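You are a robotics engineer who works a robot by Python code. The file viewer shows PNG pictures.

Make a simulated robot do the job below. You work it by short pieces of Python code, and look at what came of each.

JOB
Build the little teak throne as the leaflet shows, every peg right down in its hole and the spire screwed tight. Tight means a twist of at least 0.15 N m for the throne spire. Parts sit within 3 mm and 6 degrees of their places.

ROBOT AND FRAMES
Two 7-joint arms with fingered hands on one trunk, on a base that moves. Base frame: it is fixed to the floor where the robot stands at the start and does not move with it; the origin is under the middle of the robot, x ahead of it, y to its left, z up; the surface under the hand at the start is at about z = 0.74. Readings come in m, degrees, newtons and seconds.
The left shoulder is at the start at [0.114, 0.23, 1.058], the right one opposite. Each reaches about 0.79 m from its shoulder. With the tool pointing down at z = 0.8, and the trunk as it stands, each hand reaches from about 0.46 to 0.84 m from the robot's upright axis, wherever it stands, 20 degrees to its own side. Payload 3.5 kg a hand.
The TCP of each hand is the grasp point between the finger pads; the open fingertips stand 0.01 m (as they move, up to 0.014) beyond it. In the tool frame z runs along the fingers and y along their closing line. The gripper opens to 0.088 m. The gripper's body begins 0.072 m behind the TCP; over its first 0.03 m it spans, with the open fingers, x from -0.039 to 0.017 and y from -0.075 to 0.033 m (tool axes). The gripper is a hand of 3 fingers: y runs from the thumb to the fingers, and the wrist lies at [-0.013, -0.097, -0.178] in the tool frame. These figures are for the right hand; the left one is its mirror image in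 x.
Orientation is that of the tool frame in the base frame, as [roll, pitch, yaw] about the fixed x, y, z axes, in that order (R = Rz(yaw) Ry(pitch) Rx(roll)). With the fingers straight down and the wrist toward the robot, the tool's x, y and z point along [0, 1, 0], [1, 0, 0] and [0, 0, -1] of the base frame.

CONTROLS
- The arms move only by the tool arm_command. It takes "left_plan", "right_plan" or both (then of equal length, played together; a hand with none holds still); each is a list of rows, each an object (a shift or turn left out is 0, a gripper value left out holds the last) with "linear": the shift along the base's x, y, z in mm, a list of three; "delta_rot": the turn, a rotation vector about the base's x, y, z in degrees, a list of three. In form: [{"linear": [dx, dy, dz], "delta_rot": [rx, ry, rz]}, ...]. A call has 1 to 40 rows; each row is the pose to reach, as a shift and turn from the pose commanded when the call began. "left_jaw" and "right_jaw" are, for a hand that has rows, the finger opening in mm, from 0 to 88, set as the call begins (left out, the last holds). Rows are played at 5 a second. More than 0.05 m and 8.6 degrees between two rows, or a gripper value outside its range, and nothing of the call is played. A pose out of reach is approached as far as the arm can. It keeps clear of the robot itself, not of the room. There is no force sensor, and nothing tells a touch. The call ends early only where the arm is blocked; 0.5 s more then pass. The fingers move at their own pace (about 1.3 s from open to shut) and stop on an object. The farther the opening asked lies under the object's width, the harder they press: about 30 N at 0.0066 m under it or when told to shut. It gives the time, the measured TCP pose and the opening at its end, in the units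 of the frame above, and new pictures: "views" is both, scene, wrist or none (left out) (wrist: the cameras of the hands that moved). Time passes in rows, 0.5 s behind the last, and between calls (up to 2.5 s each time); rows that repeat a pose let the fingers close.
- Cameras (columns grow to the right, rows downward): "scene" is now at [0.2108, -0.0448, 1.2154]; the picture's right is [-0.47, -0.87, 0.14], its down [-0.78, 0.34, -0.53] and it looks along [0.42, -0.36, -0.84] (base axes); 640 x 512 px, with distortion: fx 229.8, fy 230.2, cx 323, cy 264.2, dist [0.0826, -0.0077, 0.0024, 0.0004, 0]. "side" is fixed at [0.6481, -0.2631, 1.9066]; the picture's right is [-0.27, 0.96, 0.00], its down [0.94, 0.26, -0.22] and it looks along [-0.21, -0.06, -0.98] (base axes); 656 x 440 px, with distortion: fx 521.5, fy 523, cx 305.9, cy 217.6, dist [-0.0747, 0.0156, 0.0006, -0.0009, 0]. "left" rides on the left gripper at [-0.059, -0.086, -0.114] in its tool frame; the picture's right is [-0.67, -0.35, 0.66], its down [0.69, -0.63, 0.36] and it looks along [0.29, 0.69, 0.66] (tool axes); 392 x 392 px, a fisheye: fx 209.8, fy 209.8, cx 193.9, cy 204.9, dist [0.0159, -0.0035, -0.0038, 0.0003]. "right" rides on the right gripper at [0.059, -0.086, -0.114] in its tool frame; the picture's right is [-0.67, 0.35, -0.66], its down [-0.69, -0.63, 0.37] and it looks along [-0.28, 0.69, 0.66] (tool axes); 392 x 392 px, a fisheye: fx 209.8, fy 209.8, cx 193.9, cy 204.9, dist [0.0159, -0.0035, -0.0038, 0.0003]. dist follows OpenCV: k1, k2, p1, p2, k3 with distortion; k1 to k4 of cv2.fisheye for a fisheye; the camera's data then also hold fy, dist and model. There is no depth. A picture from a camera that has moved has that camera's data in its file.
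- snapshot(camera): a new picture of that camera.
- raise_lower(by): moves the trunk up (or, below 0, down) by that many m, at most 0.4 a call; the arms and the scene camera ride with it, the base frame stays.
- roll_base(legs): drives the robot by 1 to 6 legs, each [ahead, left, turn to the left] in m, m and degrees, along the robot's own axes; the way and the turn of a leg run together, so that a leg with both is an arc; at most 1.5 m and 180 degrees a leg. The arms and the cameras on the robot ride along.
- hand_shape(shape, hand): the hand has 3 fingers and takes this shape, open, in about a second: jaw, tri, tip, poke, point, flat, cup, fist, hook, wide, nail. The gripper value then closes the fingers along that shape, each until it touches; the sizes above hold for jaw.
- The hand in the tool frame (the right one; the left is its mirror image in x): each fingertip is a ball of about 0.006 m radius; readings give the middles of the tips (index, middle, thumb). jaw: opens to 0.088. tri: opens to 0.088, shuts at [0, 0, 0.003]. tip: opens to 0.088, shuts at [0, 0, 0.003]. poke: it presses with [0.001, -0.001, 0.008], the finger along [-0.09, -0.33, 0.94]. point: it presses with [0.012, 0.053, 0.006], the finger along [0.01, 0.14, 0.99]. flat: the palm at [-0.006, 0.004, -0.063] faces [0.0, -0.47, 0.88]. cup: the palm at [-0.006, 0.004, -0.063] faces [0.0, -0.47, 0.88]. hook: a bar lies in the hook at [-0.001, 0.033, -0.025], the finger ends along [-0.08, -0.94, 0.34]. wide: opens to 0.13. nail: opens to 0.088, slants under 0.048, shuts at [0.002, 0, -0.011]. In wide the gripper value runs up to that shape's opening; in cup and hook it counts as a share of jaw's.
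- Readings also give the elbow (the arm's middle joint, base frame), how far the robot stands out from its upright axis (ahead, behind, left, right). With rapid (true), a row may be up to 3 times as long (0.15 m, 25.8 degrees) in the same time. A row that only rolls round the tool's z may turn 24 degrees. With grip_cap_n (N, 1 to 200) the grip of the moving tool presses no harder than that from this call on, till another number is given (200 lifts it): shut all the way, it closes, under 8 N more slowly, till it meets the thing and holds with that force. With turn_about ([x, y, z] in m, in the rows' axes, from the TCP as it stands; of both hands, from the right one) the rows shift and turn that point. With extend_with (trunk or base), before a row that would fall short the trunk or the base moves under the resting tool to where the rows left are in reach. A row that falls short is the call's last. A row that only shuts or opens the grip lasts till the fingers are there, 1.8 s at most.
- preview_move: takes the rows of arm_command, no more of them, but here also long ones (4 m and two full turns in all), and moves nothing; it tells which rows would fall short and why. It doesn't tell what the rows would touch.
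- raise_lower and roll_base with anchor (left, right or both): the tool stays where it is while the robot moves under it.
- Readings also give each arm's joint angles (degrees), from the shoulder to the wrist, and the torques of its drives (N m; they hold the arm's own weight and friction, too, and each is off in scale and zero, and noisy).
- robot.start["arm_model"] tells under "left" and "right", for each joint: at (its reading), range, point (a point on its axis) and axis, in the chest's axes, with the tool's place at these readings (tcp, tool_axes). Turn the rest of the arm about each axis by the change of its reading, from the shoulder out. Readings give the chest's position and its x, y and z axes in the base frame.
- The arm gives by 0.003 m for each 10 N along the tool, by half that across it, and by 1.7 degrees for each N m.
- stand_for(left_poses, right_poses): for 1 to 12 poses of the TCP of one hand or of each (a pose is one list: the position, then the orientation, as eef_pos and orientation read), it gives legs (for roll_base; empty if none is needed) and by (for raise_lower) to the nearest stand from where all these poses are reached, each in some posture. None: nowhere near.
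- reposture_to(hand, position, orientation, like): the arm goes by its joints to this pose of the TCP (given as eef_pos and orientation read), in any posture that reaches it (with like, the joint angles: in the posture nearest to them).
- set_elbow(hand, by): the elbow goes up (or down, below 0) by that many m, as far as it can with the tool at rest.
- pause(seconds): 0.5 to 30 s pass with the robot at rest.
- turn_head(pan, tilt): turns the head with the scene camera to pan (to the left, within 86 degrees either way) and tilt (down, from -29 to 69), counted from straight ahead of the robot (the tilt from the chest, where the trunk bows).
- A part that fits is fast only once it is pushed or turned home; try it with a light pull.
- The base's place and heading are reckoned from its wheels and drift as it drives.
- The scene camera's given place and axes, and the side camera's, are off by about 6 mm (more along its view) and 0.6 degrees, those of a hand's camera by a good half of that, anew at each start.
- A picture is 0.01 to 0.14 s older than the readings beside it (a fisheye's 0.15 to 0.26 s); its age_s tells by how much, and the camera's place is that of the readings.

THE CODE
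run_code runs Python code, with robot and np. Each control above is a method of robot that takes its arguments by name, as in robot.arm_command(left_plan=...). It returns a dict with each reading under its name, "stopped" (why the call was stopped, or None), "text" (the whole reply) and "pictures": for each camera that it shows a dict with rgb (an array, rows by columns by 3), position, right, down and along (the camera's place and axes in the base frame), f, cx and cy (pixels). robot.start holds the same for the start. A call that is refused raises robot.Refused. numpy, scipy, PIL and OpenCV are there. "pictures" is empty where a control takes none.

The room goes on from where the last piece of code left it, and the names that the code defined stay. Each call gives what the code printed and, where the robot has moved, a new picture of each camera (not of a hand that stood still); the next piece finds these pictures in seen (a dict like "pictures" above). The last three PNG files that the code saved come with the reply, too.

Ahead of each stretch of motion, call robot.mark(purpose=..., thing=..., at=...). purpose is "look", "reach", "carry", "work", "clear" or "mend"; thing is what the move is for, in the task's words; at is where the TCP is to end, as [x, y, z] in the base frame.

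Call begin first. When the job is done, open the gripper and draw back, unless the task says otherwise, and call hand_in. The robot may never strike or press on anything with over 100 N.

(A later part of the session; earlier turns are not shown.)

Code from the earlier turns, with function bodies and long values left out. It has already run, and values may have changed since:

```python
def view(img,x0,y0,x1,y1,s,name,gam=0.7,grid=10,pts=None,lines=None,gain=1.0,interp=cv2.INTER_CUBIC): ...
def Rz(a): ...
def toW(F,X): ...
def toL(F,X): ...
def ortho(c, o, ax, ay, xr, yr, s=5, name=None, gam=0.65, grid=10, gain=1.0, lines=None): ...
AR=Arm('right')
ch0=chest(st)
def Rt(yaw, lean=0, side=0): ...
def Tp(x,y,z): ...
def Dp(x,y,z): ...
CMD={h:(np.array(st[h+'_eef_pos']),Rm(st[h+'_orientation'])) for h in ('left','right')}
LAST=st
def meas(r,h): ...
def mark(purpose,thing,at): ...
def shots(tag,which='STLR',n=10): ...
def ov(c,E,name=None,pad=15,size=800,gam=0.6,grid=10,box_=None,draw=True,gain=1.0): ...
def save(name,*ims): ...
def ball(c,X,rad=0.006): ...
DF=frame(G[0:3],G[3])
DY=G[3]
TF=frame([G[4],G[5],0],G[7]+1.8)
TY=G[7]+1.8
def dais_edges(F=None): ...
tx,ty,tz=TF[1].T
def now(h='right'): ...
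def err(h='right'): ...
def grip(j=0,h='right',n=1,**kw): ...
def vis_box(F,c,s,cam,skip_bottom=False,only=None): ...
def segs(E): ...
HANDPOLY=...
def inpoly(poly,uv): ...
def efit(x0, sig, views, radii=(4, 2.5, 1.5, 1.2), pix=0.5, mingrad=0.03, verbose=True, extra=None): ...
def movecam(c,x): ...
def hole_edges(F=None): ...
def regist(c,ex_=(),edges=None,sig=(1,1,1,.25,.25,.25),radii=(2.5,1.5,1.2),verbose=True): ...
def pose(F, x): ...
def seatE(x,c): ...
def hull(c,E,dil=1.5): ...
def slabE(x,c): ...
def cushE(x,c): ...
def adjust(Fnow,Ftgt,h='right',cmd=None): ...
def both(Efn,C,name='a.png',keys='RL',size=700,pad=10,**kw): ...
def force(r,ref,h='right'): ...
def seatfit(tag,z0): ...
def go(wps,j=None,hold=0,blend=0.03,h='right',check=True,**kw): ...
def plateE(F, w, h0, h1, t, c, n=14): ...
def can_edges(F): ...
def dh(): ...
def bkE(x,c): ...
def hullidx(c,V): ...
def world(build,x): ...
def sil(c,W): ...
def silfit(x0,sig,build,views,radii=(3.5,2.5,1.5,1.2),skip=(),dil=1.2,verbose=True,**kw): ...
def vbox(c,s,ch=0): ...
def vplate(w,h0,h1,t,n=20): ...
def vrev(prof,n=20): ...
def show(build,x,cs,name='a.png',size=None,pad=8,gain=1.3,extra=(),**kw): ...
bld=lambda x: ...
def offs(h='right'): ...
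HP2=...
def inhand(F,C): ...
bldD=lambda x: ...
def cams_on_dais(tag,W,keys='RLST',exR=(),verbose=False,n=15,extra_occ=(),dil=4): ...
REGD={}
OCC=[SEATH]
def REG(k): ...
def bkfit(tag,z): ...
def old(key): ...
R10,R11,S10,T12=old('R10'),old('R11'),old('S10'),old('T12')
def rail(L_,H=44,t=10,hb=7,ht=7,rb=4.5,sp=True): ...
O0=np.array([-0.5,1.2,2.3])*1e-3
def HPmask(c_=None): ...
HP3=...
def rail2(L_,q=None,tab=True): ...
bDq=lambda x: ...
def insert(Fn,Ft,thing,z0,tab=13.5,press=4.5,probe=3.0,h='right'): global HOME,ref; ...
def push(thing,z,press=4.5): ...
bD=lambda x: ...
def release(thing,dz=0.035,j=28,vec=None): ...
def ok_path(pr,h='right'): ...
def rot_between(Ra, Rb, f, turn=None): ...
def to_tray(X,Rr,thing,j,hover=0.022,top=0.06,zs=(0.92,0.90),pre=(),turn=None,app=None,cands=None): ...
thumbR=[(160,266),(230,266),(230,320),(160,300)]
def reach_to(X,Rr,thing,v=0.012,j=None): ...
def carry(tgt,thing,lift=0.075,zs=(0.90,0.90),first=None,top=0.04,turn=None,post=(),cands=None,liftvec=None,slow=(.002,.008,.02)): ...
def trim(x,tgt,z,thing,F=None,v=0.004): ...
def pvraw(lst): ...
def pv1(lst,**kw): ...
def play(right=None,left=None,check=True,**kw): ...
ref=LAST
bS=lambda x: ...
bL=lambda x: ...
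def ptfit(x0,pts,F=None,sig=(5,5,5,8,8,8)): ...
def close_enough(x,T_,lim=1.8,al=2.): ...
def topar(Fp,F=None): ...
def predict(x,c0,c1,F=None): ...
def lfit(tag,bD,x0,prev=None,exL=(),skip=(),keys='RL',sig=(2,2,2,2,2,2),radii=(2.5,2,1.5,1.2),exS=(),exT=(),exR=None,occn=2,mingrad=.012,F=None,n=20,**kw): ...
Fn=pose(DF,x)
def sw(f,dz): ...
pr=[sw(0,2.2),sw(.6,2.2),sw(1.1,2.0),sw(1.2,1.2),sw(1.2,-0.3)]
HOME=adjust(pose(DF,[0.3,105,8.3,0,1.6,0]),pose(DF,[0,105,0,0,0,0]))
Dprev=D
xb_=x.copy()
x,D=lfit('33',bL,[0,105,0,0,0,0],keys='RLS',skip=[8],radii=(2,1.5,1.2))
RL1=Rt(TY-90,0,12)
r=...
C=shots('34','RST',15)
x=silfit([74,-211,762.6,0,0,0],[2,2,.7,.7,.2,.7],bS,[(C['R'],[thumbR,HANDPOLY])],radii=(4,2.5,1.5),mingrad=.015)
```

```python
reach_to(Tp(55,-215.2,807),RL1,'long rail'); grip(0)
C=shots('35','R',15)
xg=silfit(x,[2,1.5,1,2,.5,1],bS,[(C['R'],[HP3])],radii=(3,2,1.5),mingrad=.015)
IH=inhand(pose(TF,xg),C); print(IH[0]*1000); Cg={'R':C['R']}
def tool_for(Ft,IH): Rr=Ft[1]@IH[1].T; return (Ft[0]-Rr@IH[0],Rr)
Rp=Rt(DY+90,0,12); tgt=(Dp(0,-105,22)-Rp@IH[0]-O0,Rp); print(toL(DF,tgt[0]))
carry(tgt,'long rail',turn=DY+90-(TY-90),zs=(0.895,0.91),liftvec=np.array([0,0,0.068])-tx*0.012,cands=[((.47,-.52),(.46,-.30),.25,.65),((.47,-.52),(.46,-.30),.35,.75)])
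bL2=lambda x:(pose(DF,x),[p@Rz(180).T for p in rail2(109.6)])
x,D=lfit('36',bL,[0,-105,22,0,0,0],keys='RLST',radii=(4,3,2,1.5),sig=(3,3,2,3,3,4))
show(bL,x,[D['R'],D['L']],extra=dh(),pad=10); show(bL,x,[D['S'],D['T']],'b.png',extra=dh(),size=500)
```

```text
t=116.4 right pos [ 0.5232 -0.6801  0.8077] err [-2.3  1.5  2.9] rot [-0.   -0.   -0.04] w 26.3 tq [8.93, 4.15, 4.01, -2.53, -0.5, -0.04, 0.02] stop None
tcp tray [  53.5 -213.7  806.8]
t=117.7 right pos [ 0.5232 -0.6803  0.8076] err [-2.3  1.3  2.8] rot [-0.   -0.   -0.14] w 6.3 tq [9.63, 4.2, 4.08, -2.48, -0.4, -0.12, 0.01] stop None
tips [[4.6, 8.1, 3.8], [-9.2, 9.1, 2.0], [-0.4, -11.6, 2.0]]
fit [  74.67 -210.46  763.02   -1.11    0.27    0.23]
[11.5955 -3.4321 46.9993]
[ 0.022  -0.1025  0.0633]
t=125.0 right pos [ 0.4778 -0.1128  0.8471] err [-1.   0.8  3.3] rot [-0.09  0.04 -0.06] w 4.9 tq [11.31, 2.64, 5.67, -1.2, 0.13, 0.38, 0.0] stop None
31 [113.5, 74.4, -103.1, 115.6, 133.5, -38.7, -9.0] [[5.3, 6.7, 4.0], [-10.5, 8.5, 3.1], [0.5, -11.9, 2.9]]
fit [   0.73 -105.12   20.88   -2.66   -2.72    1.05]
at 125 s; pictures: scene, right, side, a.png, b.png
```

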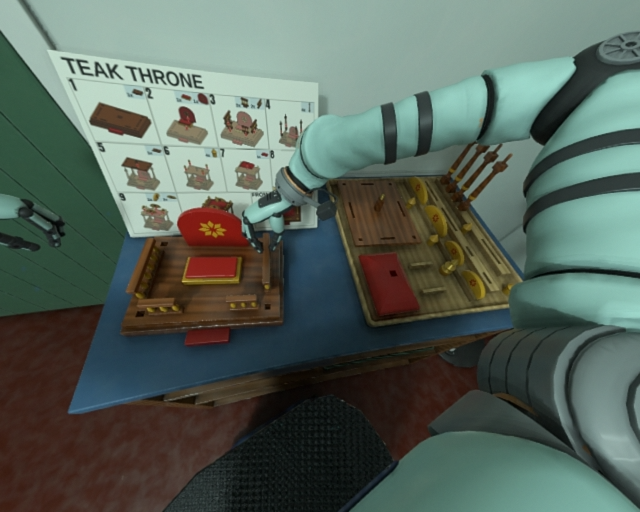

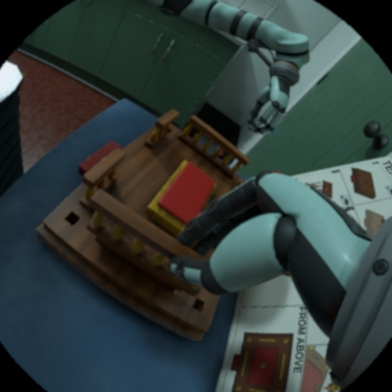

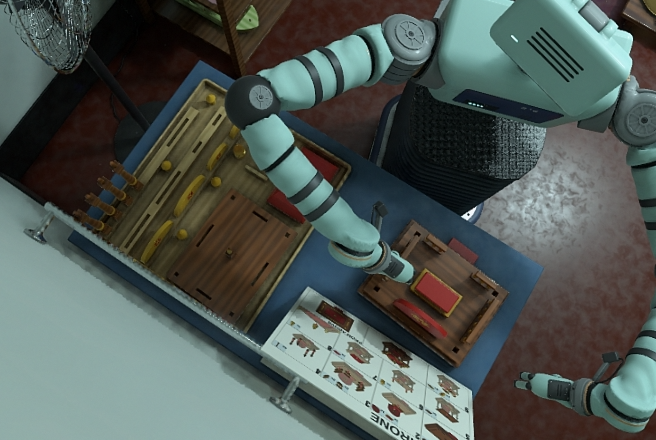

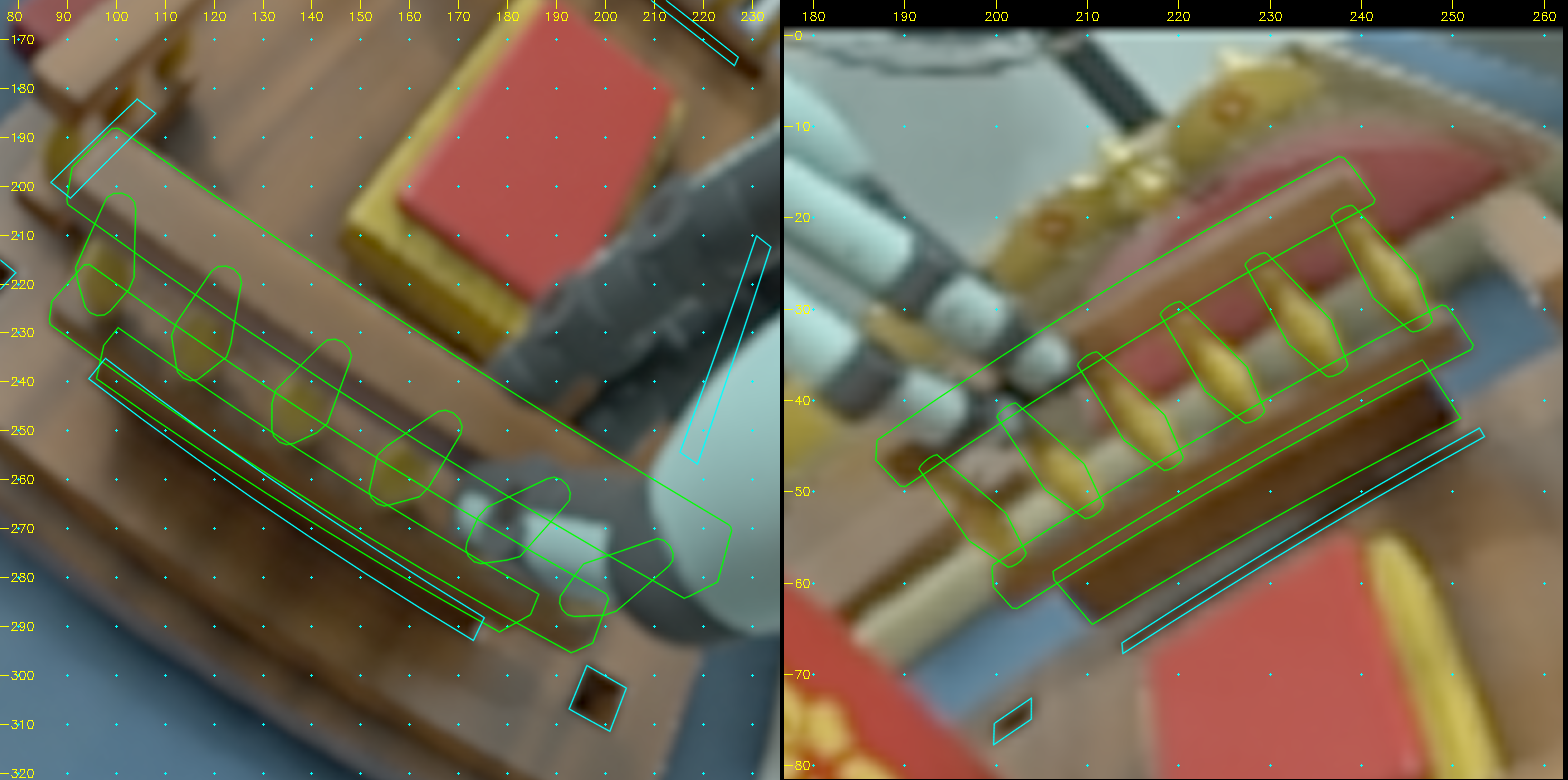

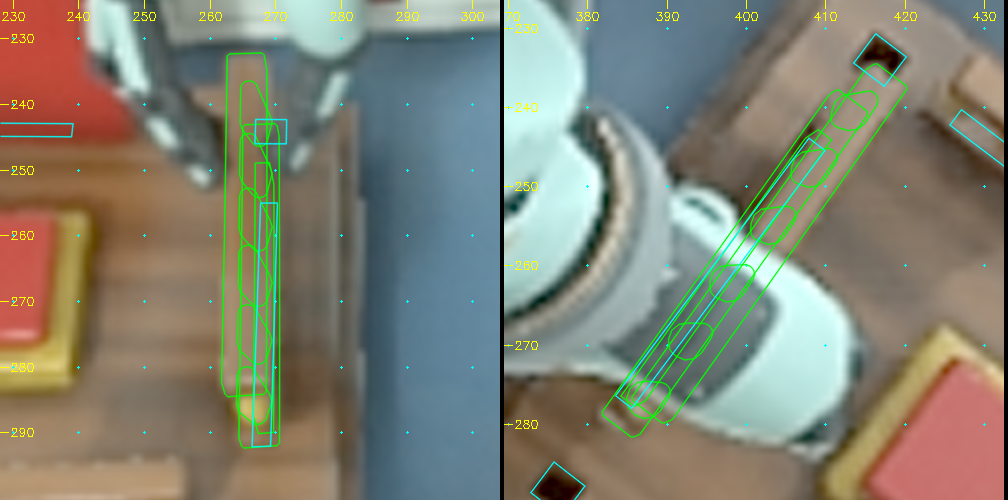

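```python
T_=np.array([0,-104.7,0,0,0,0.]); TILT=np.array([0,0,0,0,-2.5,0])
xp,Dp_=x.copy(),D
trim(x,T_+TILT,18.3,'long rail')
x,D=lfit('37',bL,T_+TILT+[0,0,18.3,0,0,0],prev=(xp,Dp_),keys='RLST',radii=(1.5,1.2,1.))
show(bL,x,[D['R'],D['L'],D['S']],extra=dh(),pad=8)
```

```text
t=126.3 right pos [ 0.4773 -0.1146  0.8436] err [-0.2  0.6  2.4] rot [-0.05 -0.01  0.14] w 4.9 tq [11.62, 2.49, 5.82, -1.13, 0.14, 0.31, 0.04] stop None
pred [   0.38 -105.49   17.01   -0.37   -2.45    0.22]
fit [   0.52 -106.     17.36   -0.87   -2.59    0.54]
at 126 s; pictures: scene, right, side, a.png
```

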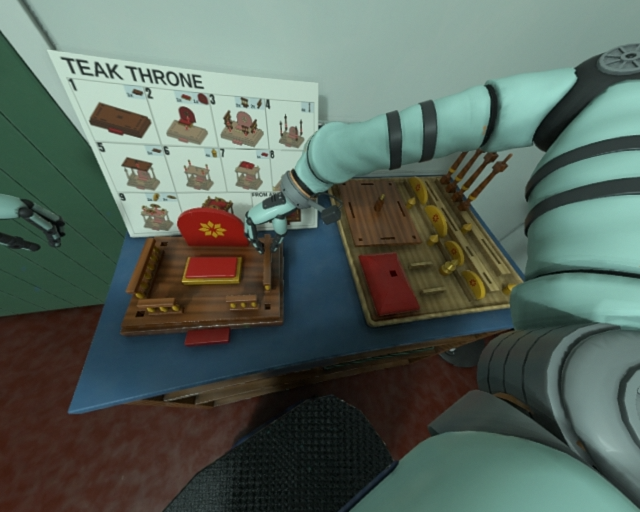

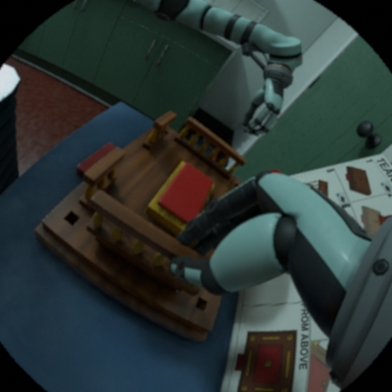

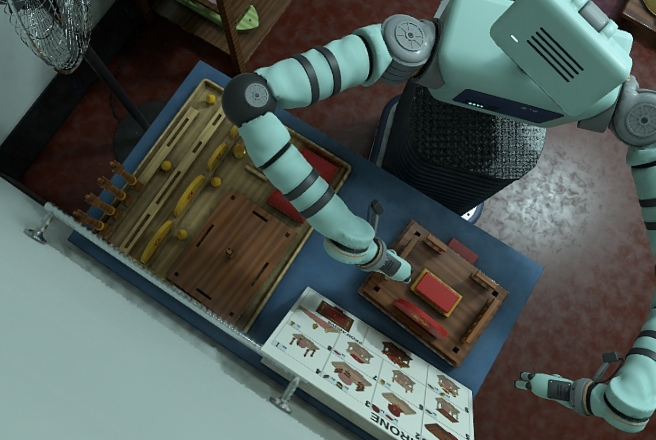

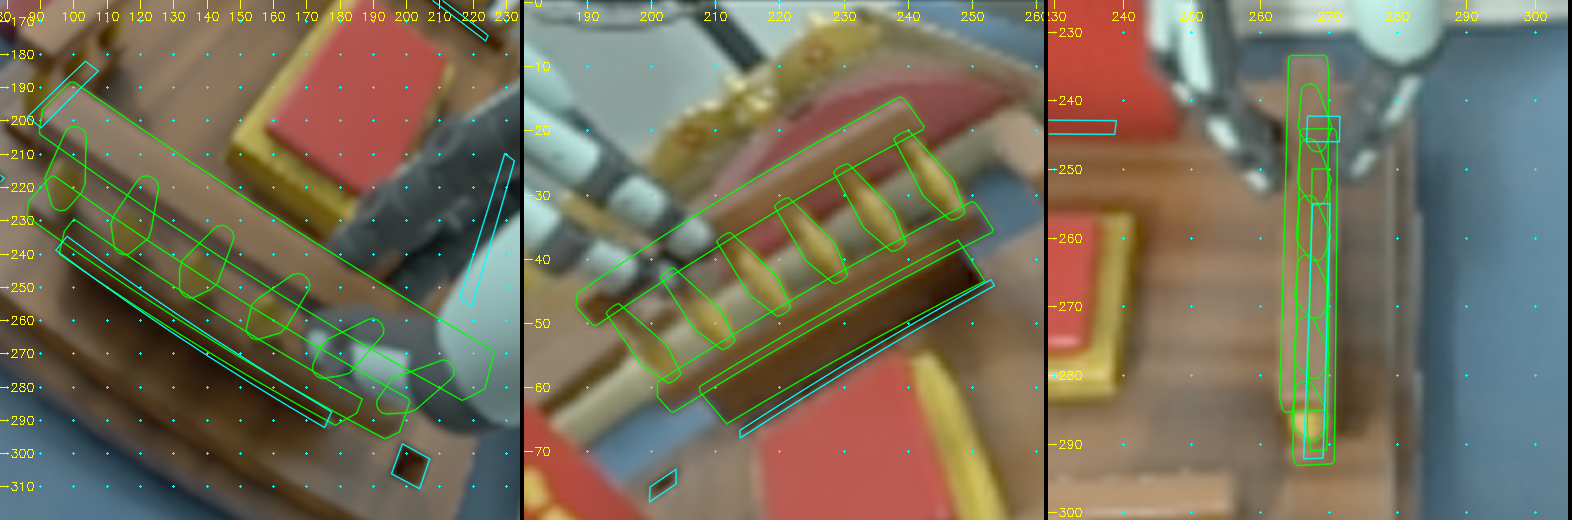

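```python
def insert_t(x,T_,tilt,thing,F=None,tab=13.5,half=44.5,press=4.5,inward=None):
    global HOME,ref
    F=F or DF; Fn=pose(F,x); T_=np.array(T_,float); tilt=np.array(tilt,float); drop=half*np.sin(np.radians(np.linalg.norm(tilt[3:])))
    inward=np.zeros(6) if inward is None else np.array(inward,float)
    HOME=adjust(Fn,pose(F,T_)); ref=LAST; e0=(meas(LAST,'right')[0]-CMD['right'][0])[2]
    seq=[(tab+drop+1.6,1,1),(tab+drop+.8,1,1),(tab+drop-.8,1,1),(tab+drop*.3-1,1,.3),(tab-drop*.6-1.2,.8,0),(tab-3.8,.4,0)]
    pr=[adjust(Fn,pose(F,T_+tilt*f+inward*g+[0,0,z,0,0,0])) for z,f,g in seq]
    mark('carry',thing,HOME[0]); r=play(right=pr); Fz=force(r,ref); de=((meas(r,'right')[0]-CMD['right'][0])[2]-e0)*1000; print('probe F',Fz,'dz',round(de,1))
    if Fz[2]<-3.5 or de>2.6: print('BLOCKED'); return False
    return push(thing,tab-3.8,press)
x=np.array([0.45,-105.8,17.2,-.6,-2.55,.4]); xp,Dp_=x.copy(),D
ok=insert_t(x,[0,-105.2,0,0,0,0],TILT,'long rail',inward=[.5,0,0,0,0,0])
x,D=lfit('38',bL,[0,-105,0 if ok else 13,0,0,0],prev=None if ok else (xp,Dp_),keys='RLST',skip=[8],radii=(2,1.5,1.2))
show(bL,x,[D['R'],D['L'],D['S']],pad=8)
```

```text
t=127.9 right pos [ 0.476  -0.1147  0.8352] err [-2.2  0.8  2.1] rot [-0.13  0.07  0.03] w 4.9 tq [10.65, 3.46, 5.8, -0.48, 0.05, 0.45, -0.03] stop None
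probe F [-2.9  -1.68 -0.38  0.46 -0.57 -0.32] dz -0.3
t=129.2 right pos [ 0.4776 -0.1138  0.8237] err [-1.3  2.   5.2] rot [-0.02 -0.2  -0.02] w 5.5 tq [7.08, 2.09, 2.29, 1.01, -0.25, -0.48, -0.03] stop None
press F [-6.6  -1.35 -9.1   0.4  -0.71 -0.53]
fit [  -0.42 -105.5     0.36   -0.88    0.06   -0.11]
at 129 s; pictures: scene, right, side, a.png
```

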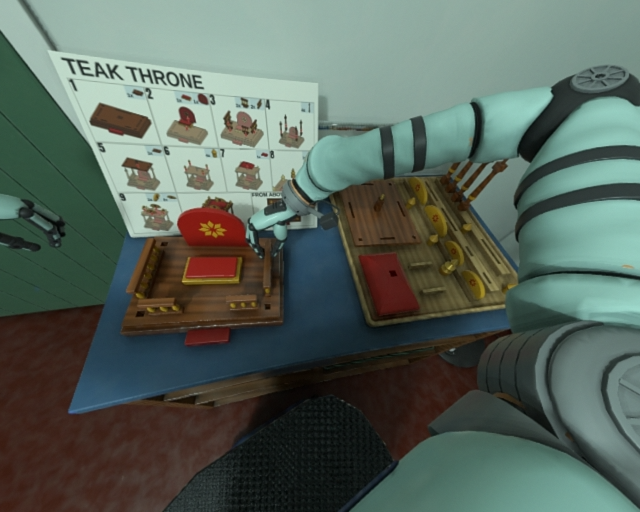

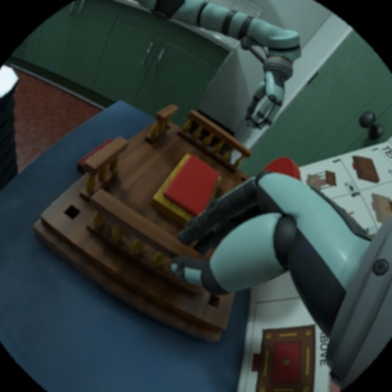

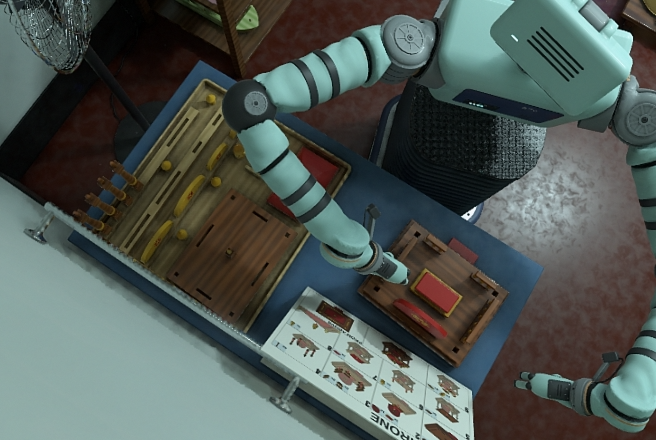

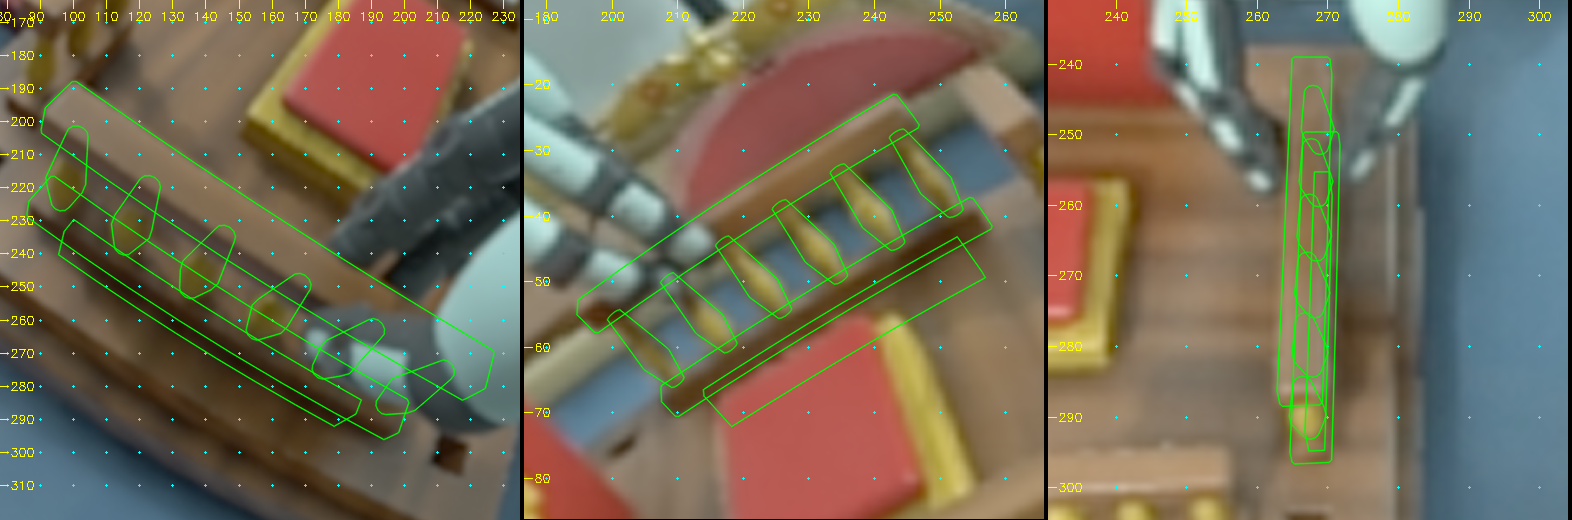

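```python
OCC.append(toW(pose(DF,[0,-105,0,0,0,0]),vbox((0,0,23),(110,11,46))/1000))
for yy in (64,-64): xx=silfit([-75,yy,0,0,0,0],[.5,.5,3,1,1,1],bD,[(D['R'],[hull(D['R'],[OCC[-1]],2)]),(REGD['R33'][1],[HP3])] if yy>0 else [(D['R'],[hull(D['R'],[OCC[-1]],2)])],skip=[5],radii=(2,1.5,1.2),mingrad=.012)
W=world(bD,[-75,-64,0,0,0,0])[:-1]+world(bD,[-75,64,0,0,0,0])[:-1]
ov(D['R'],sil(D['R'],W),'a.png',size=700,gain=1.5,pad=8)
release('long rail',vec=-CMD['right'][1][:,2]*0.045)
R28,R34=old('R28'),old('R34')
a=ortho(R28,Tp(0,-270,0),tx,tz,(-45,60),(750,945),5,gain=1.5); b=ortho(R34,Tp(0,-270,0),tx,tz,(40,150),(750,945),5,gain=1.5); c=view(R28.img,120,60,310,220,4.5,None,gain=1.5,gam=.6,grid=10)
save('b.png',a,b); save('c.png',c)
```

```text
fit [-74.19  64.85  -0.62   1.31   0.36   0.77]
fit [-74.8  -63.83   0.87   0.22  -0.01  -0.88]
t=131.7 right pos [ 0.4858 -0.1215  0.8636] err [-2.5  1.2  1.7] rot [0.01 0.11 0.21] w 28.3 tq [11.62, 2.56, 5.93, -1.21, 0.11, 0.29, 0.02] stop None
at 132 s; pictures: scene, right, side, a.png, b.png, c.png
```

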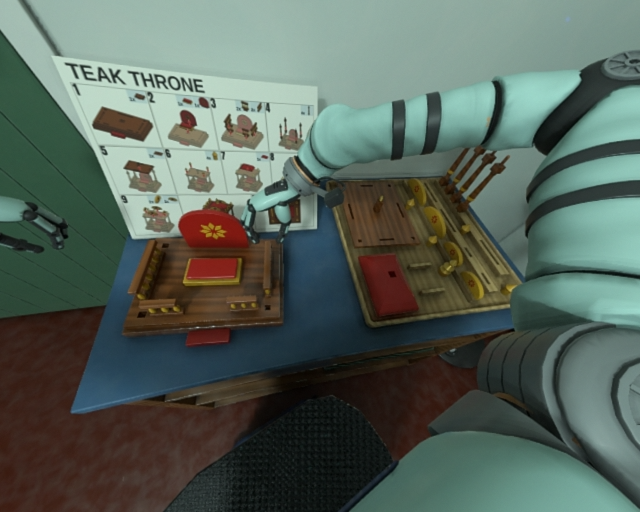

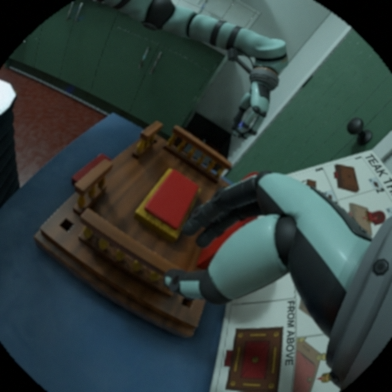

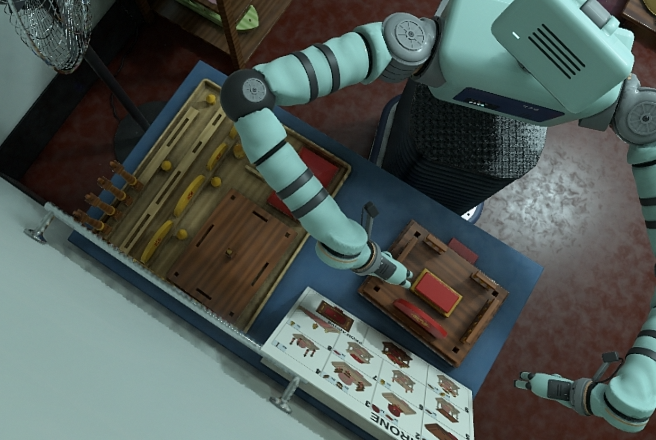

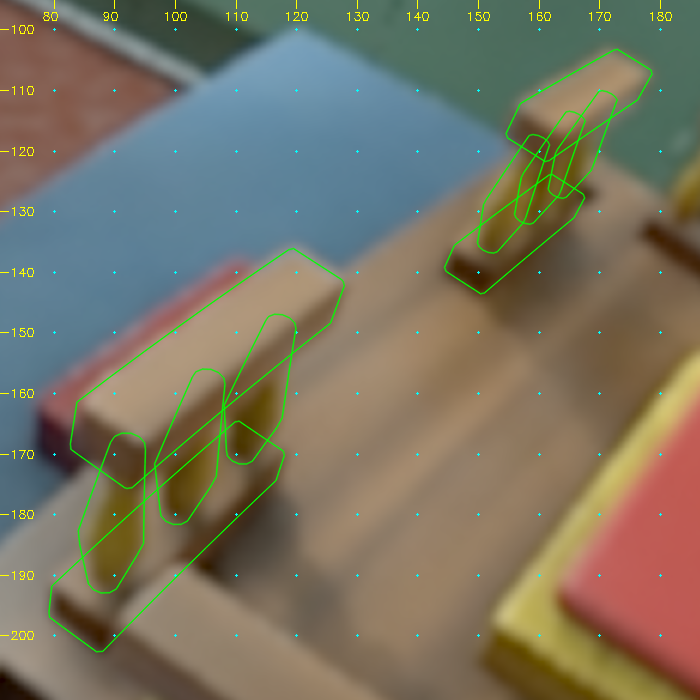

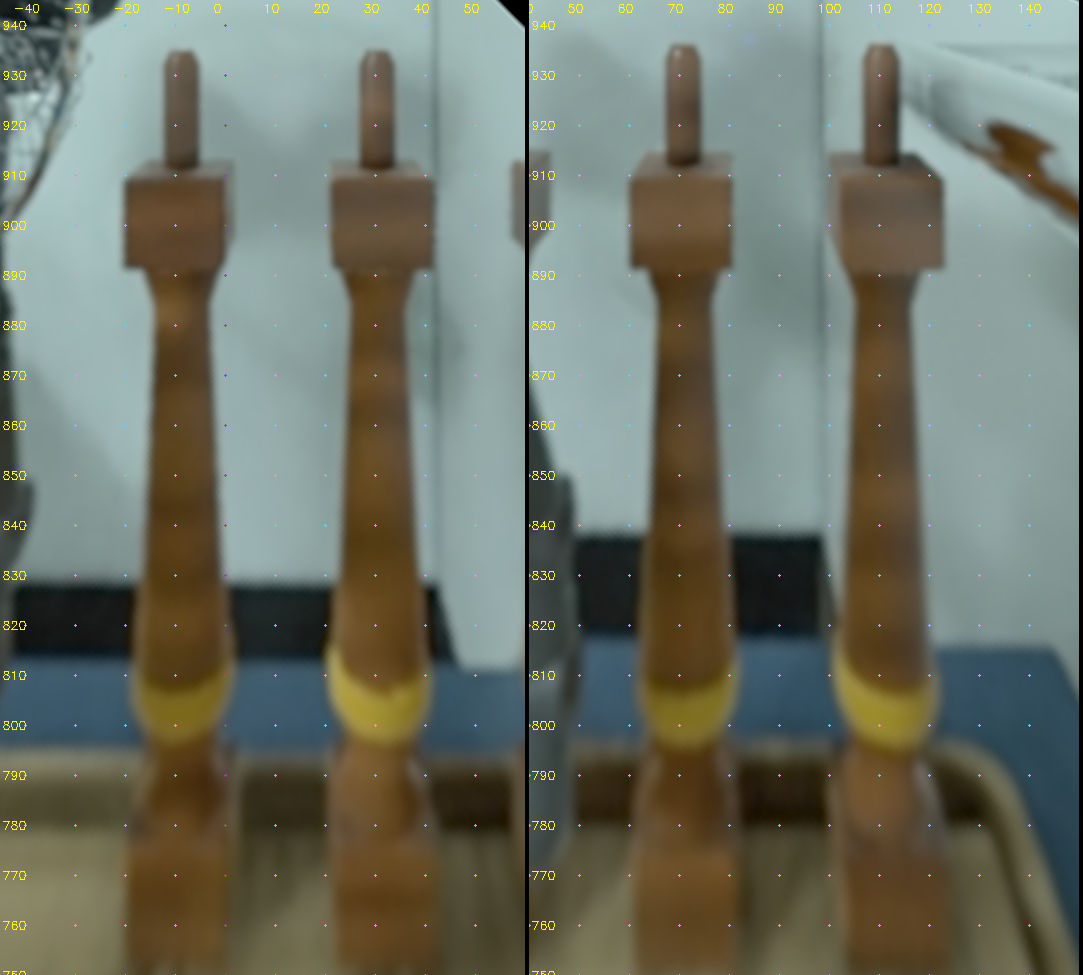

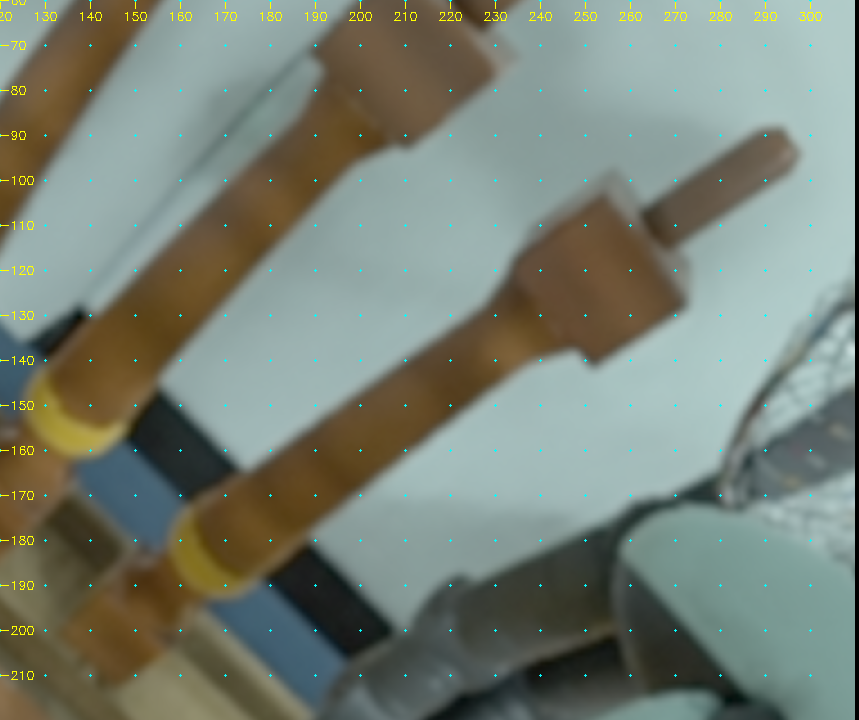

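```python
PQ=np.array([20,22,9.8,43,50,9.0,5.5,122,8,131,148,19.5,3.4,173.])
def pillar(q=None,peg=True):
    pw,ph,rr,z1,z2,r2,r3,z3,r4,z4,z5,cw,rp,z6=PQ if q is None else q
    p=[vbox((0,0,ph/2),(pw,pw,ph),.6),vbox((0,0,(z4+z5)/2),(cw,cw,z5-z4),.5),vrev([(rr-.8,z1),(rr,(z1+z2)/2),(rr-.8,z2)],16),vrev([(r2,z2),(r3,z3)],16),vrev([(r3,z3),(r4,z4)],16),vrev([(rp,z5),(rp,z6-2.5),(rp-1.2,z6)],12),vrev([(8,ph),(5.5,ph+11),(7,z1)],12)]
    if peg: p.append(vbox((0,0,-6.75),(9.5,9.5,13.5)))
    return p
R35,R20=old('R35'),old('R20')
bP=lambda x:(pose(TF,x),pillar(x[6:],False))
PX={}
for i,(x0,cs) in enumerate(((-9.3,[R28,R20,R10,R34]),(30.6,[R28,R34,R35]),(71,[R28,R34,R35]),(111,[R28,R34,R35]))):
    PX[i]=silfit(np.r_[x0,-270,762.7,0,0,0,PQ],[2,2,.5,.7,.7,2, .7,2,.5,2,2,.5,.5,2,.7,1.5,1.5,.7,.3,1.5],bP,[(c,[HANDPOLY,HP2]) for c in cs],skip=[6],radii=(3,2,1.5),mingrad=.015)
show(bP,PX[1],[R28,R34],'a.png'); show(bP,PX[3],[R34,R35],'b.png')
```

```text
fit [  -7.94 -271.48  762.12    0.35   -0.48   -0.15   20.01   22.89   10.45   41.5    50.24    8.76    5.41  121.21    8.39  131.46  148.61   18.87    3.48
  172.67]
fit [  31.03 -270.43  762.77    0.71   -0.1     0.14   20.27   23.37   10.74   42.61   50.79    8.69    5.24  120.32    8.63  130.85  147.61   18.95    3.5
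  172.25]
fit [  71.52 -271.71  762.52    0.14   -0.41   -1.18   20.47   22.64   10.41   42.84   48.31    8.72    5.33  120.6     8.6   131.28  148.2    19.12    3.49
  173.13]
fit [ 110.62 -271.13  763.04    0.33   -0.01    1.78   20.17   26.12   10.57   41.53   48.92    8.56    5.41  120.35    8.53  130.84  148.82   19.08    3.52
  172.68]
at 132 s; pictures: a.png, b.png
```

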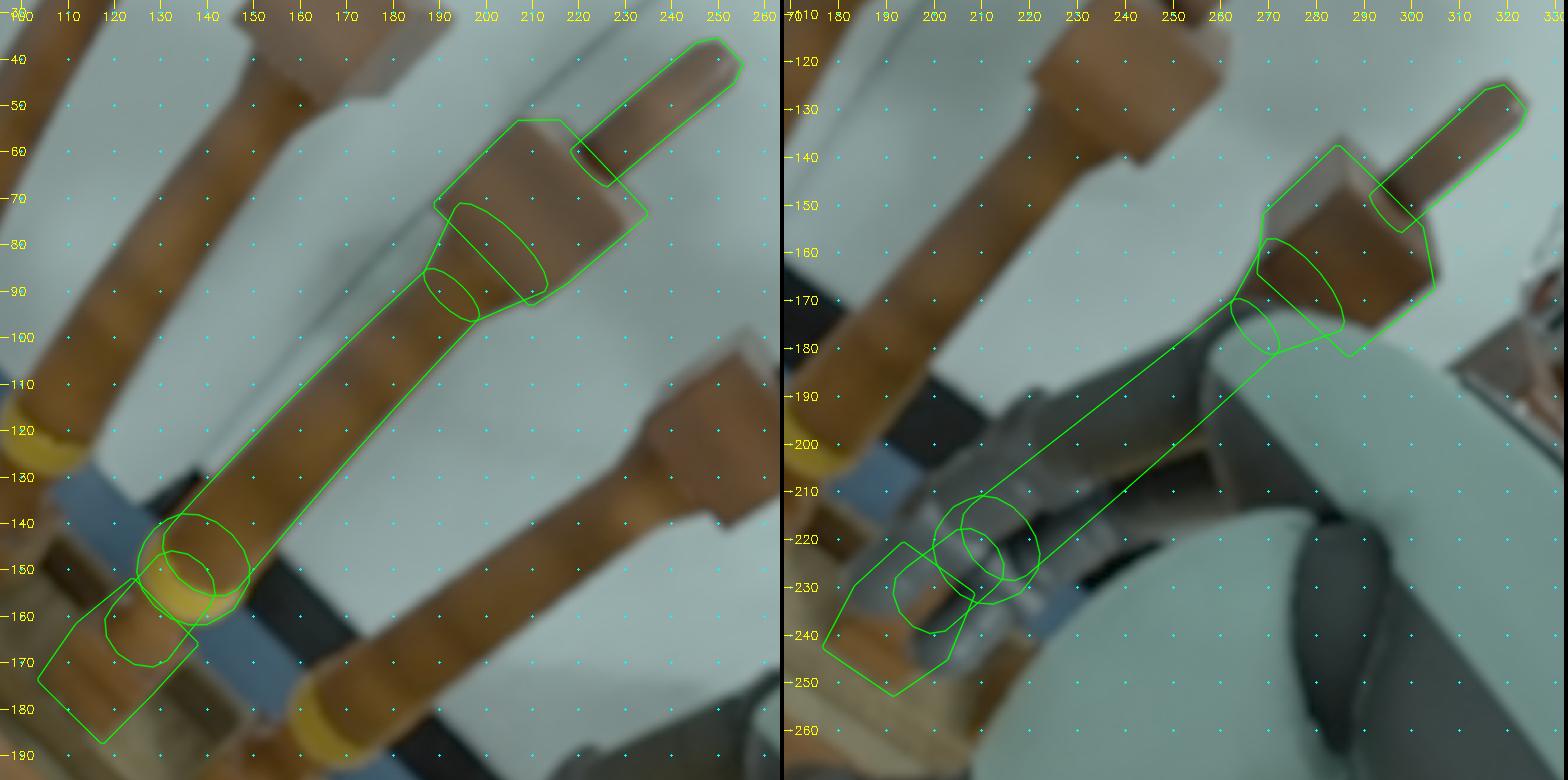

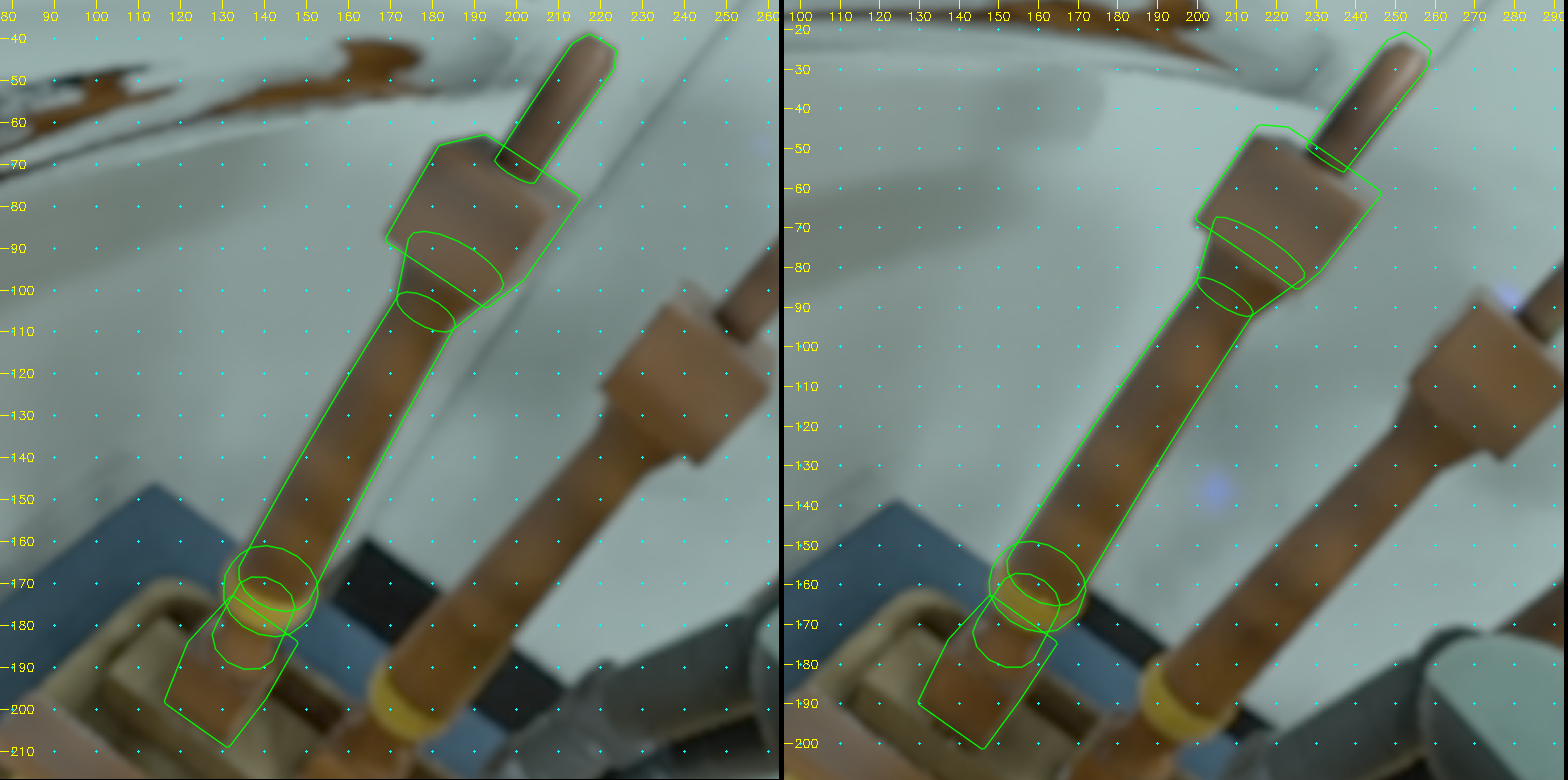

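```python
PQ=np.array([20.2,23,10.5,42.2,49.5,8.7,5.35,120.6,8.5,131.1,148.3,19,3.5,172.7])
qn=np.array([112.,40,-90,100,102,-90,120]); 
for n,(xx,yy) in dict(BL=(75,105),FL=(-75,105),BR=(75,-105),FR=(-75,-105)).items():
    for yaw in (0,90):
        for sd in (0,15,28):
            q,e=AR.ik(Dp(xx,yy,150),Rt(DY+yaw,0,sd),qn+[0,0,0,0,0,0,-yaw],ch0,200,mar=-30); print(n,yaw,sd,q.round(0),round(e,4))
r=to_tray(Tp(-7.1,-273.3,905.4),Rt(TY-90),'pillar',34,hover=0.045,top=0.075,zs=(0.96,0.99),turn=TY-90-(DY+90),cands=[((.47,-.27),(.45,-.52),.3,.8),((.47,-.27),(.45,-.52),.2,.7)])
C=shots('39','R',15)
bP=lambda x:(pose(TF,x),pillar(None,False))
x=silfit(PX[0][:6],[2,2,1,.5,.5,2],bP,[(C['R'],[thumbR,HANDPOLY])],skip=[6],radii=(4,2.5,1.5),mingrad=.015)
show(bP,x,[C['R']],size=600); print(toL(TF,toW(pose(TF,x),[0,0,.1397]))*1000,toL(TF,now()[0])*1000,offs()*1000)
```

```text
BL 0 0 [ 126.   23.  -92.   72.  109. -103.  132.] 0.0
BL 0 15 [122.  32. -89.  86.  96. -92. 141.] 0.0
BL 0 28 [117.  38. -86.  96.  82. -84. 150.] 0.0
BL 90 0 [107.  36. -69.  73. 117. -70.  12.] 0.0001
BL 90 15 [106.  32. -67.  60. 135. -77.   6.] 0.0
BL 90 28 [105.  27. -66.  45. 150. -87.   4.] 0.0003
FL 0 0 [ 138.   17.  -94.   90.  123. -108.  157.] 0.0
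FL 0 15 [ 134.   24.  -92.  103.  107. -100.  169.] 0.0
FL 0 28 [130.  28. -90. 113.  93. -96. 181.] 0.0001
FL 90 0 [112.  36. -74. 102. 102. -66.  46.] 0.0001
FL 90 15 [107.  37. -70.  95. 116. -63.  36.] 0.0
FL 90 28 [103.  36. -69.  89. 130. -63.  28.] 0.0
BR 0 0 [ 125.   63.  -95.  121.  105. -102.  140.] 0.0
BR 0 15 [118.  72. -89. 128.  91. -90. 143.] 0.0001
BR 0 28 [110.  79. -85. 133.  78. -79. 145.] 0.0
BR 90 0 [ 98.  75. -69. 109. 126. -65.   5.] 0.0
BR 90 15 [ 96.  72. -68.  98. 144. -73.   1.] 0.0
BR 90 28 [ 95.  68. -69.  89. 158. -81.   0.] 0.0002
FR 0 0 [ 141.   50.  -97.  140.  120. -106.  172.] 0.0002
FR 0 15 [ 135.   59.  -94.  149.  105. -102.  181.] 0.0003
FR 0 28 [ 127.   65.  -91.  156.   90. -101.  189.] 0.0
FR 90 0 [104.  78. -69. 139. 108. -60.  40.] 0.0
FR 90 15 [ 98.  78. -67. 132. 126. -58.  27.] 0.0
FR 90 28 [ 93.  77. -66. 125. 141. -60.  18.] 0.0
t=138.2 right pos [ 0.4469 -0.7163  0.9521] err [-1.2  2.6  4. ] rot [-0.16  0.16 -0.04] w 33.3 tq [6.75, 1.16, 4.89, -1.45, -0.47, -0.05, 0.03] stop None
27 [112.1, 103.2, -102.8, 66.5, 107.0, -109.3, 127.4]
fit [  -7.88 -269.87  763.85    0.73   -0.03   -1.23]
[  -7.9813 -271.6523  903.5392] [  -6.5382 -270.7288  951.1042] [-0.187   3.0619  3.5021]
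at 138 s; pictures: scene, right, side, a.png
```

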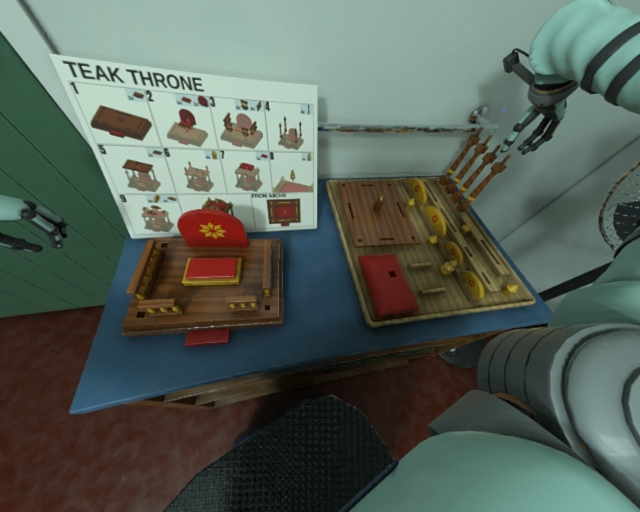

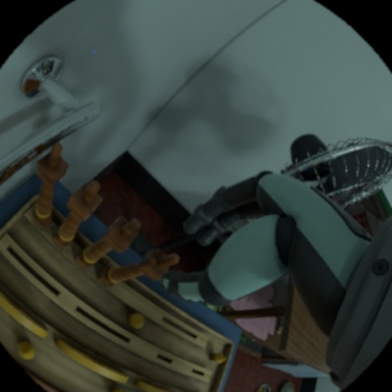

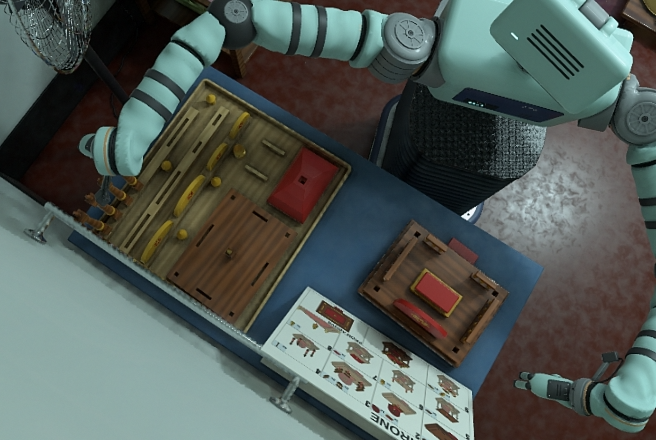

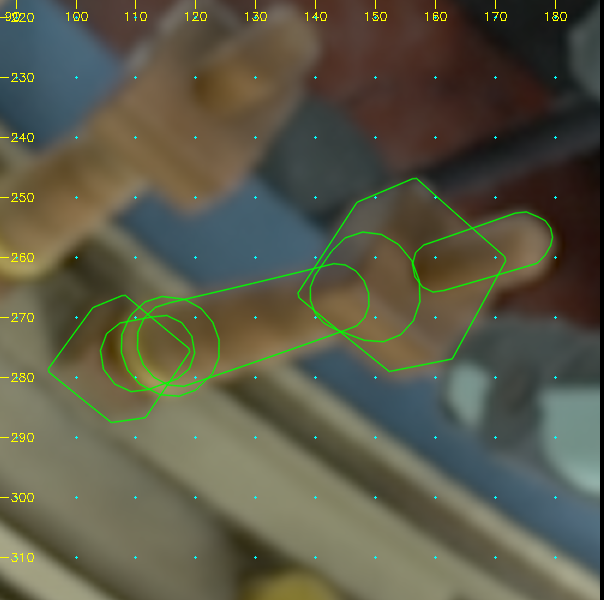

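```python
reach_to(Tp(-6.3,-273,905.8),Rt(TY-90),'pillar',v=0.018); grip(0)
C=shots('40','RS',15)
HP4=np.array([(186,222),(190,205),(215,188),(262,168),(330,190),(392,205),(392,392),(335,392),(325,345),(290,283),(238,305),(200,297),(168,285),(162,266),(178,255),(200,255),(205,243)])
xg=silfit(x,[2,2,1,1,1,3],bP,[(C['R'],[HP4])],skip=[6,5],radii=(3,2.5,1.5),mingrad=.015)
show(bP,xg,[C['R'],C['S']],size=600); IH=inhand(pose(TF,xg),C); print(IH[0]*1000,(IH[0]+IH[1]@[0,0,.1397])*1000)
```

```text
t=139.6 right pos [ 0.4466 -0.7186  0.9071] err [-2.2  1.2  4.2] rot [-0.16  0.16 -0.04] w 33.3 tq [6.74, 2.61, 4.85, -1.98, -0.44, -0.03, -0.05] stop None
tcp tray [  -6.6 -273.7  905.7]
t=140.9 right pos [ 0.4466 -0.7188  0.9071] err [-2.2  1.   4.2] rot [-0.13  0.25 -0.04] w 16.5 tq [6.97, 2.33, 5.06, -1.95, -0.48, -0.09, 0.02] stop None
tips [[6.1, 12.6, 2.6], [-9.9, 13.9, 3.2], [1.5, -14.9, 2.8]]
fit [  -8.19 -268.76  764.95    0.84    0.53    1.88]
[ -1.2232  -5.6616 140.738 ] [-0.3334 -3.116   1.064 ]
at 141 s; pictures: scene, right, side, a.png
```

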